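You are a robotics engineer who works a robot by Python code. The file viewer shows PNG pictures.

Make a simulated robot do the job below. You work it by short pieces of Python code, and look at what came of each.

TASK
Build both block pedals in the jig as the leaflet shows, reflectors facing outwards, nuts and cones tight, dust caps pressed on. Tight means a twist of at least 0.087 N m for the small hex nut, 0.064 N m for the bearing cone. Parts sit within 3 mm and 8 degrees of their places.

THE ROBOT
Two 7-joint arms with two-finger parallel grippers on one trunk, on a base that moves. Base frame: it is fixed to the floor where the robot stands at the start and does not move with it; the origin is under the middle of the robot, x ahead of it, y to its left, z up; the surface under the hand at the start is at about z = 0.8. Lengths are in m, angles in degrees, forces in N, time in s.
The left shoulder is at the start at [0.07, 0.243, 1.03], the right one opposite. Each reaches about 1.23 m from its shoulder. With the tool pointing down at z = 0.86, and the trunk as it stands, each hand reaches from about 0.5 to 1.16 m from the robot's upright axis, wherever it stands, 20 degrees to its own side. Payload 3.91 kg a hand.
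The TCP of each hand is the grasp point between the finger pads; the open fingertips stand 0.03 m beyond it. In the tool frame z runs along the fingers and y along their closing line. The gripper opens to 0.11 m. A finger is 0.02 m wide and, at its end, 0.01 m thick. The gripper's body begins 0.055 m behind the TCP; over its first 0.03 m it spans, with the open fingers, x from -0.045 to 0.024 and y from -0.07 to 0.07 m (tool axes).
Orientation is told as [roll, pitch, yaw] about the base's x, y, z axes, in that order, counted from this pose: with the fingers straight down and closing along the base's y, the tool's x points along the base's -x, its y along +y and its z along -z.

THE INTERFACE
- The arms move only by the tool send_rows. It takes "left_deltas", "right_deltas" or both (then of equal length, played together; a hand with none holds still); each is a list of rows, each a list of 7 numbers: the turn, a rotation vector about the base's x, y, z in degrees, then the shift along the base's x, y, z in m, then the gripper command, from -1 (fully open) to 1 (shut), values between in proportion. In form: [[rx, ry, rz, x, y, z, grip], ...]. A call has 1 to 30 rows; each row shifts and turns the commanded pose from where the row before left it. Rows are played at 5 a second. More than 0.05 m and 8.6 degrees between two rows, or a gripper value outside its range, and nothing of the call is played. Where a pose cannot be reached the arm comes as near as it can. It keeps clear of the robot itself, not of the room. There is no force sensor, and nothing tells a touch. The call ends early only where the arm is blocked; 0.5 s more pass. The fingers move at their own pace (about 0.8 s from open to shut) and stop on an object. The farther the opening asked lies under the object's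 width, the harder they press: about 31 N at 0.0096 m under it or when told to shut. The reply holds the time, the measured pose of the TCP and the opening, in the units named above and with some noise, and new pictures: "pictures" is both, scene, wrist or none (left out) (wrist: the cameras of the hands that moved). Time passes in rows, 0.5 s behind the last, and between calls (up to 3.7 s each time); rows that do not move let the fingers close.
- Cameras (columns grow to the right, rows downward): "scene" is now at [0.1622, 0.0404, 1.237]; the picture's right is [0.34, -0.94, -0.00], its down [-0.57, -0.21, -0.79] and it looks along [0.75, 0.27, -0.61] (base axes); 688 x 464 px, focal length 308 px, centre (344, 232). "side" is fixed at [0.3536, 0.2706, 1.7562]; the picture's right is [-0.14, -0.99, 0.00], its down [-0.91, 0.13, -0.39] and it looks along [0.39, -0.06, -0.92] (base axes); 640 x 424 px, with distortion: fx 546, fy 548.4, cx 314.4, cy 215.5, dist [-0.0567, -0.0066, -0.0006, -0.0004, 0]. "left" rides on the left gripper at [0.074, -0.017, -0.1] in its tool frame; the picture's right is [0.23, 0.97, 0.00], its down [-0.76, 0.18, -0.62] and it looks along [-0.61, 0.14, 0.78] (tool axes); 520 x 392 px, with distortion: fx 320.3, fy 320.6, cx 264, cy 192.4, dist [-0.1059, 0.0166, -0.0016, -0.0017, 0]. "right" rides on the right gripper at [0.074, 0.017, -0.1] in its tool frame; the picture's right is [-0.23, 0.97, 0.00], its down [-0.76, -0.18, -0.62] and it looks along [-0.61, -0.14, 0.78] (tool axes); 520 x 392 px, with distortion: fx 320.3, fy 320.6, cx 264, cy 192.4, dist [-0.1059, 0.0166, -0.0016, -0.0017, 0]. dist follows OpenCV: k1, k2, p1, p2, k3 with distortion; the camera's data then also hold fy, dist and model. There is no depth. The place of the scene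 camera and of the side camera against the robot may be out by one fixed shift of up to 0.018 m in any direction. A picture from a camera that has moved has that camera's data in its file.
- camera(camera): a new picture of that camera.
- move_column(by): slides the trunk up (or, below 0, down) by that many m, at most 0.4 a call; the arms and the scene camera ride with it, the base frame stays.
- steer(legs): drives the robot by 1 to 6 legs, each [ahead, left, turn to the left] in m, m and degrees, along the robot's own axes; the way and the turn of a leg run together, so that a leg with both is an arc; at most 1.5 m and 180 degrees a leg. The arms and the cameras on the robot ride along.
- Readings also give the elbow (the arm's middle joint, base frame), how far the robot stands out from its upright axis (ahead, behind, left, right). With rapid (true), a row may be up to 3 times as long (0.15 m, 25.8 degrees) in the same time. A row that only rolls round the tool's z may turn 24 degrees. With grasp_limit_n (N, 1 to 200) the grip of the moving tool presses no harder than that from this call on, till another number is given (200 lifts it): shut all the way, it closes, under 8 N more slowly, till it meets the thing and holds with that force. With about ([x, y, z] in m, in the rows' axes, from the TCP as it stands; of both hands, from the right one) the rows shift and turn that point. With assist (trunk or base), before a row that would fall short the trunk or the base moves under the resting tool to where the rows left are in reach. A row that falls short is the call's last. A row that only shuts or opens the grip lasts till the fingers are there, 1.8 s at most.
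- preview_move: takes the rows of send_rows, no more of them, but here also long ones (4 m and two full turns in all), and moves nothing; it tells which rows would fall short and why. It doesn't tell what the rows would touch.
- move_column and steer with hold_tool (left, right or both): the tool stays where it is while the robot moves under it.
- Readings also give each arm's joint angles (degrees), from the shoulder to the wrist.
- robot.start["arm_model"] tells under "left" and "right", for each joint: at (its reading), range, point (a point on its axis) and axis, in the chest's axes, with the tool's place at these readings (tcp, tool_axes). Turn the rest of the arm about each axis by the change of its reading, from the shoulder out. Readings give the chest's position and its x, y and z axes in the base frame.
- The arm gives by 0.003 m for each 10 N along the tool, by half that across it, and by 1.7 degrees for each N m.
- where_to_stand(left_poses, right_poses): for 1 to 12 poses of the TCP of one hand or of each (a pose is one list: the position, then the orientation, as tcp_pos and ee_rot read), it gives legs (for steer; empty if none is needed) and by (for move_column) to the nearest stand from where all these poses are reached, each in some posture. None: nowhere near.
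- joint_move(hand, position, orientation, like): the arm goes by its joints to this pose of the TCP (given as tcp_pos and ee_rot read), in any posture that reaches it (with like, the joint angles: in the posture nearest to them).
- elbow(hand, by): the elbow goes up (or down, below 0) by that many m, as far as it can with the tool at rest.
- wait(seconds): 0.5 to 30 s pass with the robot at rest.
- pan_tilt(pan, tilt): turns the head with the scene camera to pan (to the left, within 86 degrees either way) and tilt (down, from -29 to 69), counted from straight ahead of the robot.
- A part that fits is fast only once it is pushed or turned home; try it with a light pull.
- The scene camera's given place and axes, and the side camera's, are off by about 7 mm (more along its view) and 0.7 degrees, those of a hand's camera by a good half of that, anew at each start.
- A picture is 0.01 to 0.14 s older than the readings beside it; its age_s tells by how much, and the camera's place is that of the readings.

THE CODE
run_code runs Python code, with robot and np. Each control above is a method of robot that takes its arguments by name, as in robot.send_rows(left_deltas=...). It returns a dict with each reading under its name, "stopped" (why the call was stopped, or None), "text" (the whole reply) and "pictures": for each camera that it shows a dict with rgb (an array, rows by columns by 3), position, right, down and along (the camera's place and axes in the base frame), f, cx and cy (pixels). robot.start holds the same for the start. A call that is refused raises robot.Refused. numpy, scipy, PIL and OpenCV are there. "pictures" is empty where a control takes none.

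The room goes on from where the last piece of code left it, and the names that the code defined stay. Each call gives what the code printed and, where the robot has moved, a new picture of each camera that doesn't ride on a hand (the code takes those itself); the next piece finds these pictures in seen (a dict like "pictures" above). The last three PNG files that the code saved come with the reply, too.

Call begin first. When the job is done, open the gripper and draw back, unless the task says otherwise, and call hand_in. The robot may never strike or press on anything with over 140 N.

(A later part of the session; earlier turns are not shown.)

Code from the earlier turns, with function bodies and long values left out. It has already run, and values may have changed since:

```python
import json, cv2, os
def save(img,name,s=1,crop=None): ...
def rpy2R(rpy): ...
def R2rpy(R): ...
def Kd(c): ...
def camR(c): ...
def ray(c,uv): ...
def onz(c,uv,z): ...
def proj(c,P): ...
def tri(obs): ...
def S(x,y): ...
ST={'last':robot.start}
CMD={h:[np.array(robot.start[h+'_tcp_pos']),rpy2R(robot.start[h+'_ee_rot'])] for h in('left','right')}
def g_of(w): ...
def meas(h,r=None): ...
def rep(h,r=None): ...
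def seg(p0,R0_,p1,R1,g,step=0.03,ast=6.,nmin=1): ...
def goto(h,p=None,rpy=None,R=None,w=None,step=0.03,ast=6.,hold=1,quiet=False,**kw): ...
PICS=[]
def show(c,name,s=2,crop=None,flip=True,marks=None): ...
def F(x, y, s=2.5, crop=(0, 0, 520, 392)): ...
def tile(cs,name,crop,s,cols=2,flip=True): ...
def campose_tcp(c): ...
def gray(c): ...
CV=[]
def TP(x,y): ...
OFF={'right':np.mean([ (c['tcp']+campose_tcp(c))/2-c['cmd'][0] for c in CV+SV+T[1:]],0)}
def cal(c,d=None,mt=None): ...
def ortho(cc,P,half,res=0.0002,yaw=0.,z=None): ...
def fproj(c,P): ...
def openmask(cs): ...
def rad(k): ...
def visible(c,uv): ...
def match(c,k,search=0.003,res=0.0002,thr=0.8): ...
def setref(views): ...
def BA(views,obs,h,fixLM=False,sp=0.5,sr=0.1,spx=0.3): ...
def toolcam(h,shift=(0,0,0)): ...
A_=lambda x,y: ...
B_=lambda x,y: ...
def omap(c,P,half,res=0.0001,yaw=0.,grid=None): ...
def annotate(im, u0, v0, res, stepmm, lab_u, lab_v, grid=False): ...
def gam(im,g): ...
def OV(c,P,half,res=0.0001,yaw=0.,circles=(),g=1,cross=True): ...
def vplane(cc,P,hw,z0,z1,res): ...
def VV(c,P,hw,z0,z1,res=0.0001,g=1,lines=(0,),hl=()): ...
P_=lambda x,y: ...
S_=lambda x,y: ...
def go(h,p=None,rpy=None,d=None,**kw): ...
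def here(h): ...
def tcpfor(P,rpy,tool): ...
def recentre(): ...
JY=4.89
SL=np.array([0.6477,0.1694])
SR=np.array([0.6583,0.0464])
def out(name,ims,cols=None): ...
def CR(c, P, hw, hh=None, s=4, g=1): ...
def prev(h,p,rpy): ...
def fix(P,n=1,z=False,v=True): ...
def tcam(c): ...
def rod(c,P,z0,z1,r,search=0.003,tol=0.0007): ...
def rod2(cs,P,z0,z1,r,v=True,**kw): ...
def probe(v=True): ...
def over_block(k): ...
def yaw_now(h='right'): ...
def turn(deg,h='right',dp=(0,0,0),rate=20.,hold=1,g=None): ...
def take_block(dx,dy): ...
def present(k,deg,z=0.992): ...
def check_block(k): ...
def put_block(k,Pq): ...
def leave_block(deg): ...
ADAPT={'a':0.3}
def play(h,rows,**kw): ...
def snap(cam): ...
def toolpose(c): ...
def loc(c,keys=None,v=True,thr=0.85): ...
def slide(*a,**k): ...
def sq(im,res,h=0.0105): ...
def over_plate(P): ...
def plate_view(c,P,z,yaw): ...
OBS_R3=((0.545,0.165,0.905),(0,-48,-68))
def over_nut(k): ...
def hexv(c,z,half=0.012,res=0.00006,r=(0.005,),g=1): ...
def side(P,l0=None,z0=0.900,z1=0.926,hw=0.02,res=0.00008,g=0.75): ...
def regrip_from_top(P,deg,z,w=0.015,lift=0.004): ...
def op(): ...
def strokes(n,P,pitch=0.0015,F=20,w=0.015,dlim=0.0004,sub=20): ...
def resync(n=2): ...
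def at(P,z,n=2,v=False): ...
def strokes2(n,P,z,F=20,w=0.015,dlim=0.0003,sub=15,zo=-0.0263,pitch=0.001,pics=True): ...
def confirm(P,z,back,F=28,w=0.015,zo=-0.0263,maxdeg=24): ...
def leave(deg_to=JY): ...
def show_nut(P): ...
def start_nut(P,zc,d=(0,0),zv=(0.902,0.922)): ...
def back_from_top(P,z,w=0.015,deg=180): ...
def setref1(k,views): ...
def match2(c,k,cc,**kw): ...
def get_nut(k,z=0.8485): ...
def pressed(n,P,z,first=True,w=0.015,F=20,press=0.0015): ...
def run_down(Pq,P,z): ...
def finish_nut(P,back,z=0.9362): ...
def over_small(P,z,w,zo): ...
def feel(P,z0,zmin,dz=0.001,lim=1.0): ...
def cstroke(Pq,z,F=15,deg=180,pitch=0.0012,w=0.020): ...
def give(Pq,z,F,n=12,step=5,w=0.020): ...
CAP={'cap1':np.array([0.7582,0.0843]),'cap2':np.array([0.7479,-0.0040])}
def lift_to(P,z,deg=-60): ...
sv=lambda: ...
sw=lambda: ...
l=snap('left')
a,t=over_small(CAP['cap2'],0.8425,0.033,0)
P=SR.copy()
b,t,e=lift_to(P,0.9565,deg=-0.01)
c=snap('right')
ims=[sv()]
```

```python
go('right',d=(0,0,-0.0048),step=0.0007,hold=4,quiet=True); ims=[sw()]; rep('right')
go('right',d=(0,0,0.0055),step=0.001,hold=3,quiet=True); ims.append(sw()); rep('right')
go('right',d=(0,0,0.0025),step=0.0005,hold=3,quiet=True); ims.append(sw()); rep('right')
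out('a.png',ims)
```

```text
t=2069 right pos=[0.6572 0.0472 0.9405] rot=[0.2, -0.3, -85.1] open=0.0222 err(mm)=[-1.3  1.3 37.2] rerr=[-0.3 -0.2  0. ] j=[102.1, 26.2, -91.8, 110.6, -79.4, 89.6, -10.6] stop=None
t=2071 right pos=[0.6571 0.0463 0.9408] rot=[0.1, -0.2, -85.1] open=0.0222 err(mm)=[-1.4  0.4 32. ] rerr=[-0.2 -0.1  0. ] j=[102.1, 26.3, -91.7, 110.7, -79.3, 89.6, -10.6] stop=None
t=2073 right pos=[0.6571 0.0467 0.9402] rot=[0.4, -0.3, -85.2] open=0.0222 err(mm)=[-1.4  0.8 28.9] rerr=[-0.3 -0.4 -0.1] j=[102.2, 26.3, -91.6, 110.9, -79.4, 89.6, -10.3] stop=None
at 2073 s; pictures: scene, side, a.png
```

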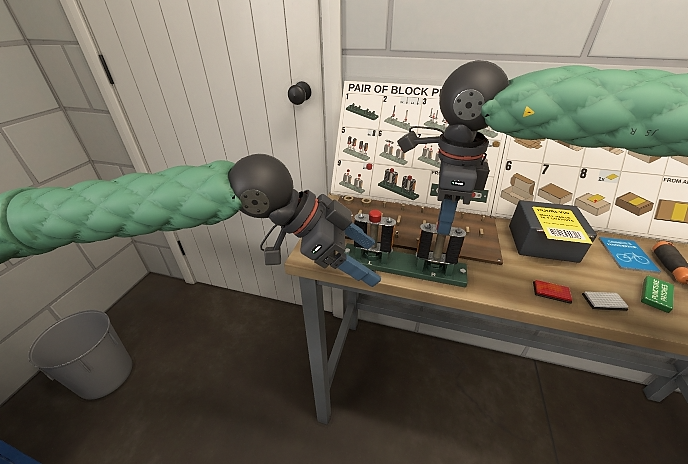

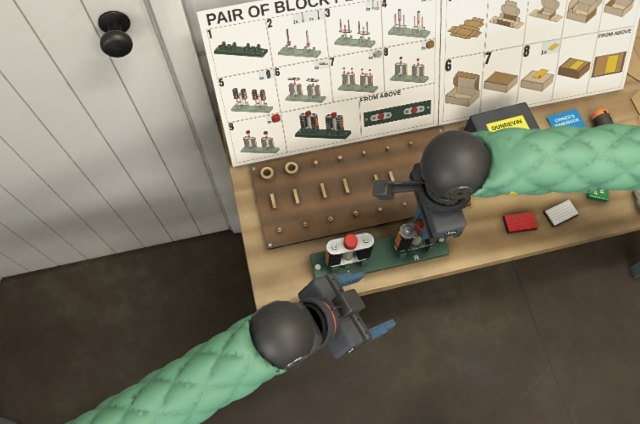

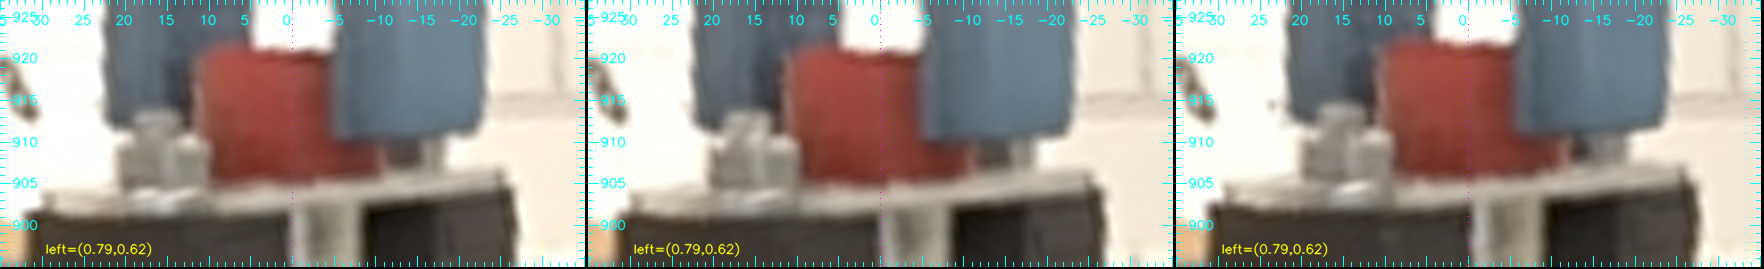

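```python
go('right',d=(0.0003,0,-0.005),step=0.0007,hold=3,quiet=True)
go('right',d=(0,0,0.002),hold=1,quiet=True)
go('right',w=0.032,hold=4,quiet=True)
go('right',d=(0,0,0.04),step=0.008,hold=2,quiet=True); s1=sw()
OFF['right']=meas('right')[0]-CMD['right'][0]; ADAPT['a']=0.3
lR=snap('left'); loc(lR,v=False)
go('left',(0.535,0.27,0.91),(0,-46,-68),quiet=True); go('left',(0.56,0.36,0.92),(0,-42,-65),w=0.11,hold=3,quiet=True)
lL=snap('left'); loc(lL,v=False)
go('right',(0.66,0.046,0.98),(0,0,JY),w=0.11,ast=8,quiet=True)
FIN={}
for nm,Pp in(('R',SR),('L',SL)):
    go('right',(0.62,Pp[1]-0.02,0.965),(0,0,JY),hold=3,quiet=True)
    go('right',(0.60,Pp[1]-0.015,0.915+0.03),(0,-15,JY),hold=3,quiet=True); FIN[nm+'f']=snap('right'); loc(FIN[nm+'f'])
    go('right',(0.62,Pp[1]-0.02,0.975),(0,0,JY),quiet=True)
    go('right',(Pp[0]+0.035,Pp[1]-0.015,0.985),(0,0,JY),hold=3,quiet=True); FIN[nm+'t']=snap('right'); loc(FIN[nm+'t'])
out('a.png',[CR(FIN[n+'f'],(*Pp,0.865),95,85,4,g=0.7) for n,Pp in(('L',SL),('R',SR))])
out('b.png',[OV(FIN[n+'t'],(*Pp,0.9065),0.048,0.00014,JY,circles=(0.027,),g=0.8)[120:560] for n,Pp in(('L',SL),('R',SR))]+[s1],cols=2)
out('c.png',[CR(lL,(*SL,0.87),110,75,3.5,g=0.8),CR(lR,(*SR,0.87),90,75,3.5,g=0.8)])
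```

```text
right loc d [ 0.3  -0.47  0.32 -0.02 -0.01  0.  ] {'boltR': 0.06, 'R': 0.04}
right loc d [-0.33 -0.51 -0.26 -0.03  0.01  0.02] {'peg1': 0.23, 'peg2': 0.2}
right loc d [ 2.28 -0.73 -0.1   0.05 -0.04 -0.09] {'boltL': 0.11, 'R': 0.12, 'sFL': 0.1}
right loc d [ 0.49 -0.89 -1.07  0.02  0.01 -0.08] {'R': 0.1, 'peg1': 0.35, 'peg2': 0.11, 'sFL': 0.16}
at 2095 s; pictures: scene, side, a.png, b.png, c.png
```

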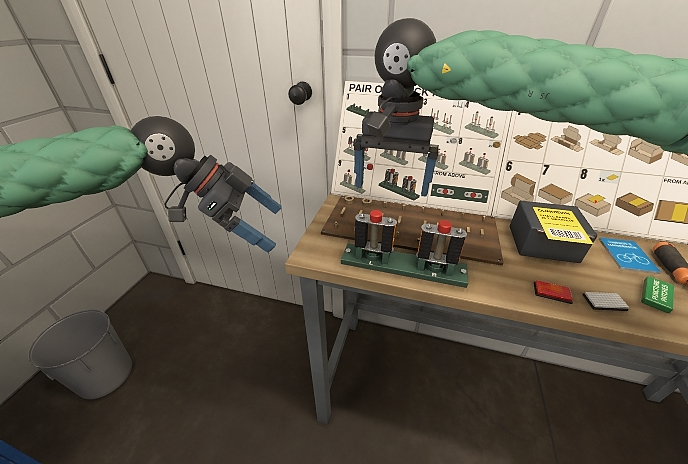

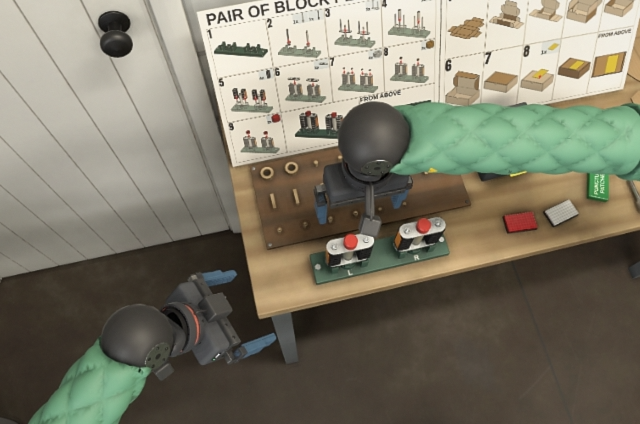

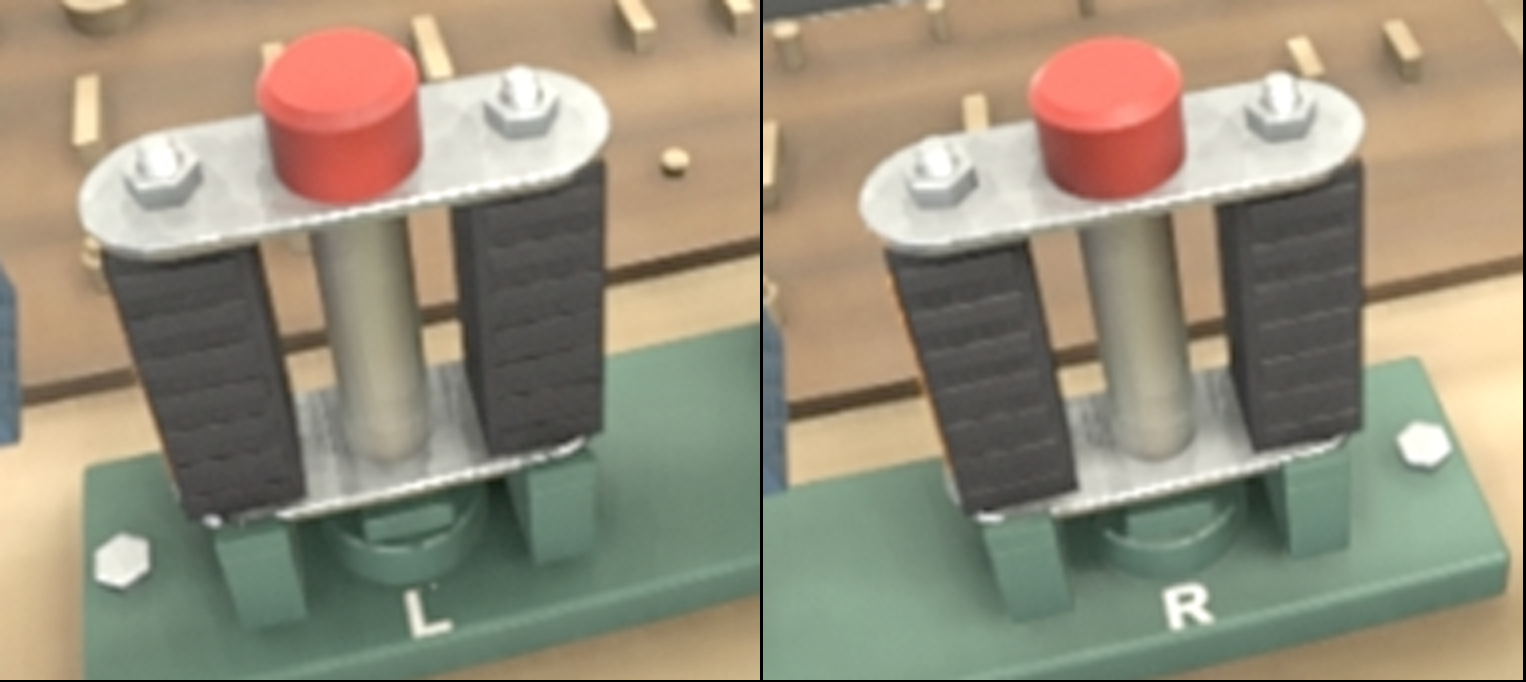

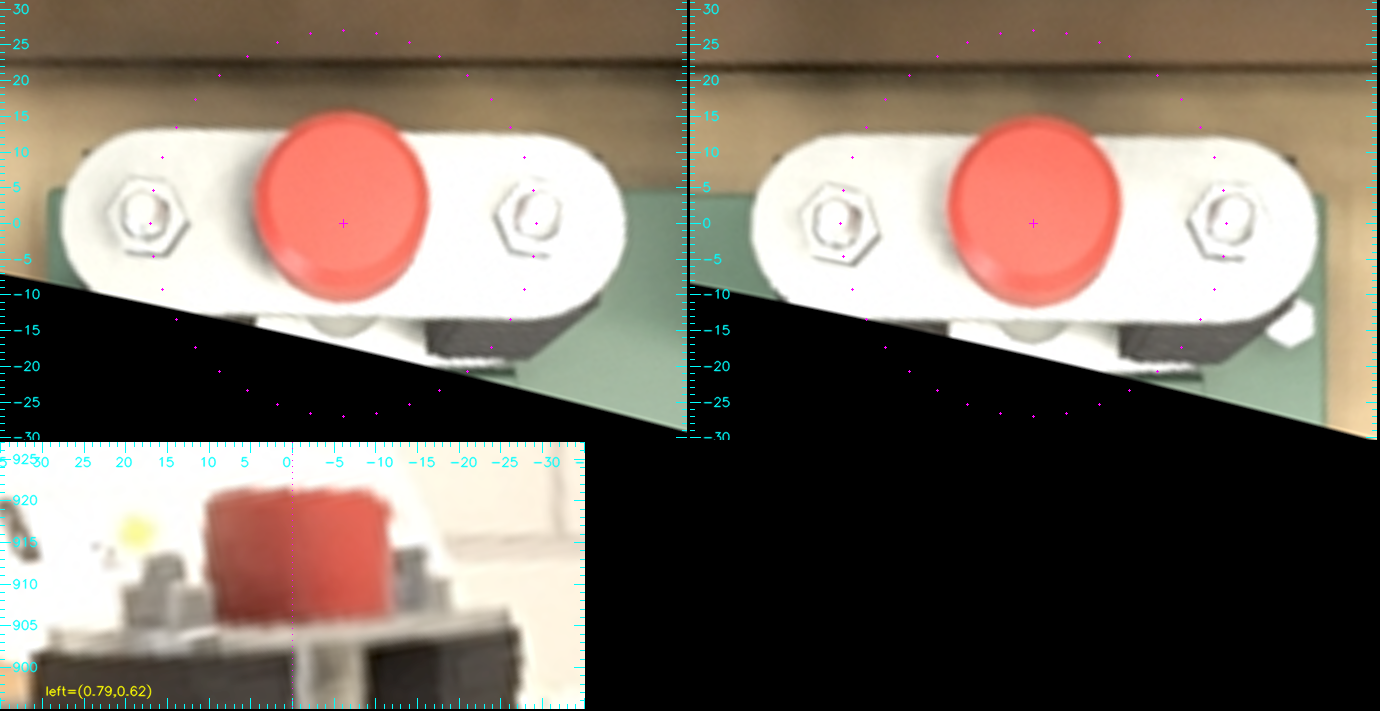

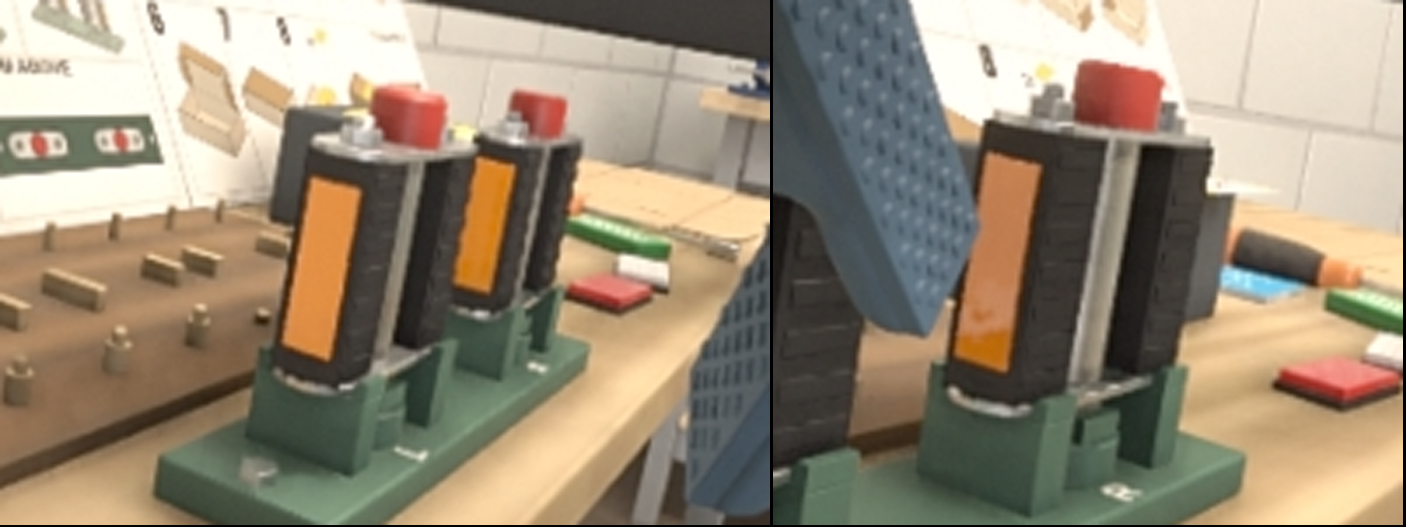

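```python
out('a.png',[OV(FIN[n+'f'],(*Pp,0.840),0.045,0.00011,JY,g=0.55)[330:620] for n,Pp in(('L',SL),('R',SR))],cols=2)
held=[c for c in PICS if c['name']=='right' and 0.0075<c.get('open',1)<0.0085]
print([(c['id'],np.round(cal(c)['tcp'],4)) for c in held])
hR=[c for c in held if abs(cal(c)['tcp'][1]-SR[1])<0.004]
out('b.png',[OV(CV[8],(*SR,0.832),0.015,0.00006,JY),OV(CV[5],(*SR,0.832),0.015,0.00006,JY),OV(hR[0],(*cal(hR[0])['tcp'][:2],cal(hR[0])['tcp'][2]-0.0835),0.015,0.00006,JY,circles=(0.0093,)),OV(hR[-1],(*SR,0.8335),0.015,0.00006,JY,circles=(0.0093,))],cols=4)
```

```text
[(65, array([0.8408, 0.2929, 0.925 ])), (66, array([0.6488, 0.168 , 0.9449])), (68, array([0.6478, 0.1692, 0.9322])), (70, array([0.6468, 0.1705, 0.921 ])), (71, array([0.6477, 0.1696, 0.9131])), (73, array([0.648 , 0.1698, 0.9105])), (78, array([0.6584, 0.047 , 0.9329])), (80, array([0.6582, 0.0467, 0.913 ])), (81, array([0.658 , 0.0468, 0.9109]))]
at 2095 s; pictures: a.png, b.png
```

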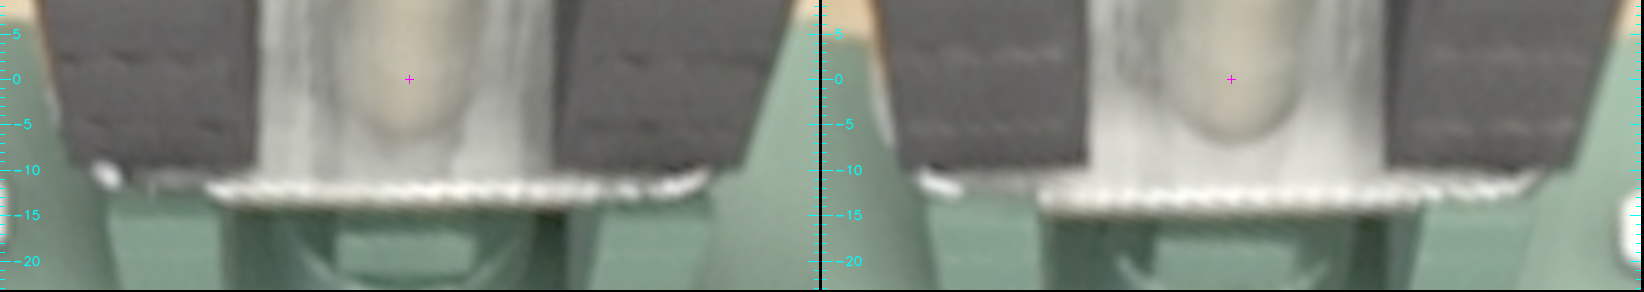

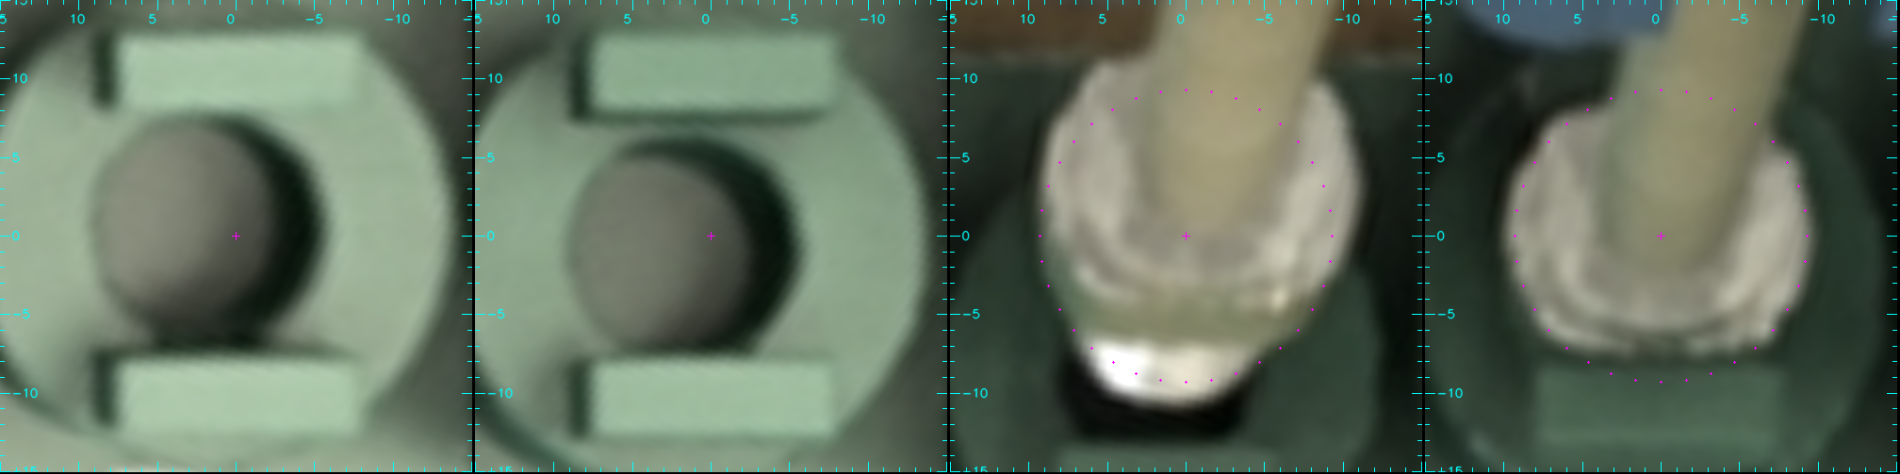

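```python
go('right',(0.60,-0.02,0.985),(0,0,50),ast=8,hold=3,quiet=True); f=snap('right')
go('right',(0.60,-0.16,1.10),(0,0,0),w=0.11,ast=8)
go('left',(0.58,0.46,1.05),(0,-20,-30),w=0.11)
ST['last']=robot.wait(seconds=2)
show(f,'a.png',2,(60,0,460,260))
s=robot.camera(camera='side')['pictures']['side']['rgb']; s0=robot.start['pictures']['side']['rgb']
out('b.png',[cv2.resize(x[90:310,220:640],None,fx=2,fy=2,interpolation=cv2.INTER_CUBIC) for x in(s0,s)])
```

```text
t=2099 right pos=[ 0.5982 -0.1603  1.1001] rot=[0.3, 0.0, -0.6] open=0.1101 err(mm)=[-3.9 -1.1 30.4] rerr=[ 0.3 -0.  -0.6] j=[107.3, 47.7, -78.3, 119.3, -67.5, 104.6, -103.6] stop=None
t=2102 left pos=[0.5803 0.4609 1.0499] rot=[-0.1, -20.1, -30.0] open=0.1102 err(mm)=[ 0.  -0.3  2.4] rerr=[-0.1 -0.  -0. ] j=[74.1, 84.0, -47.5, 124.8, 99.8, -92.6, 12.0] stop=None
at 2103 s; pictures: scene, side, a.png, b.png
```

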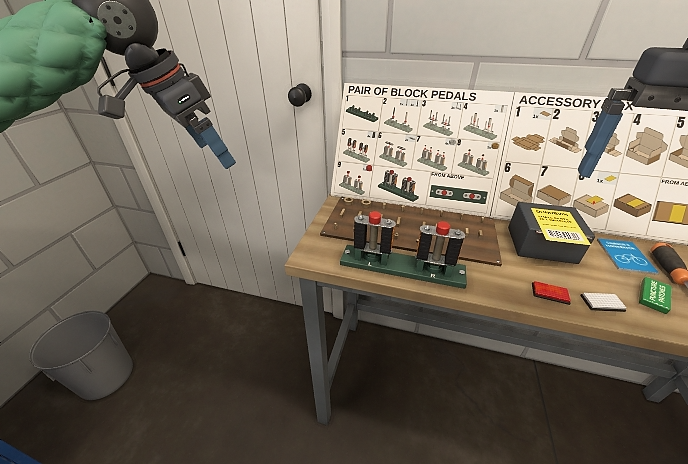

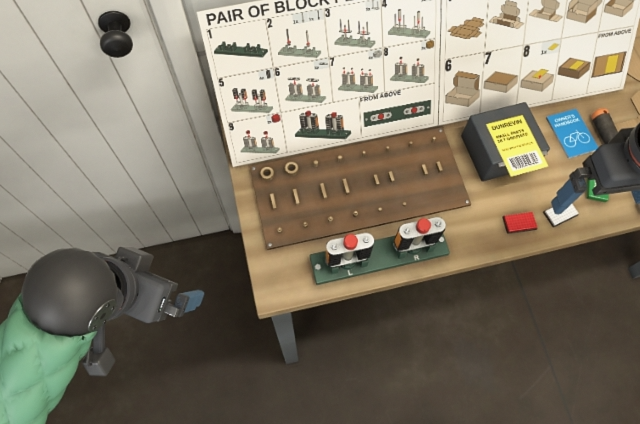

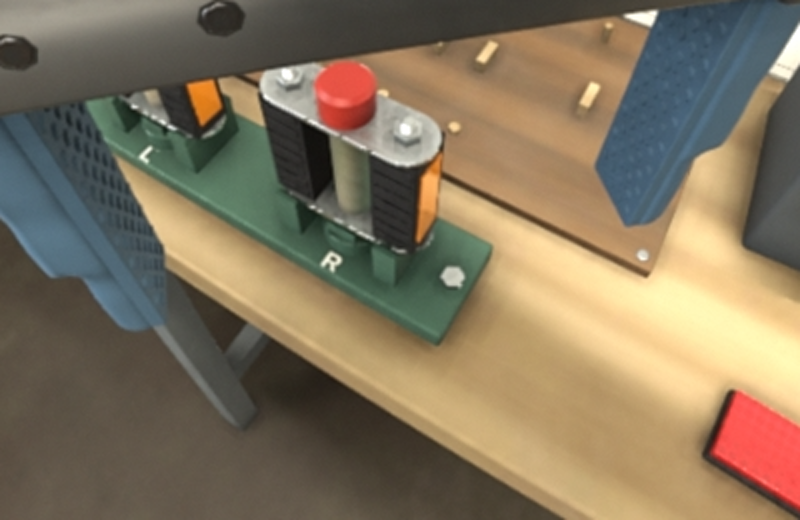

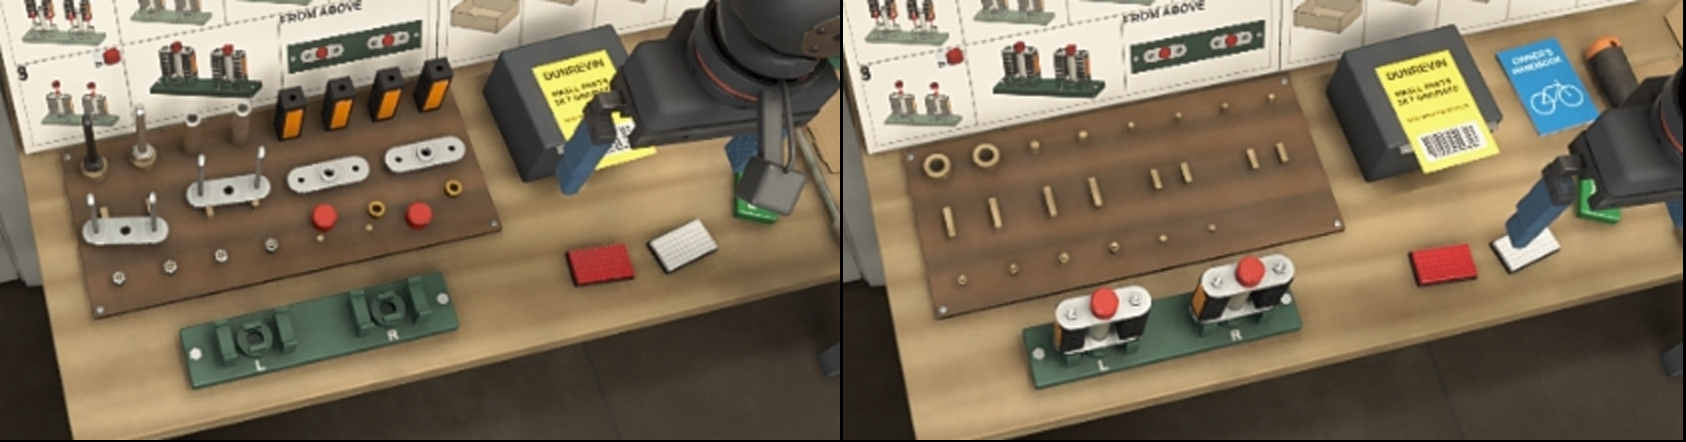

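Request:
hand_in()

```text
Handed in.
```

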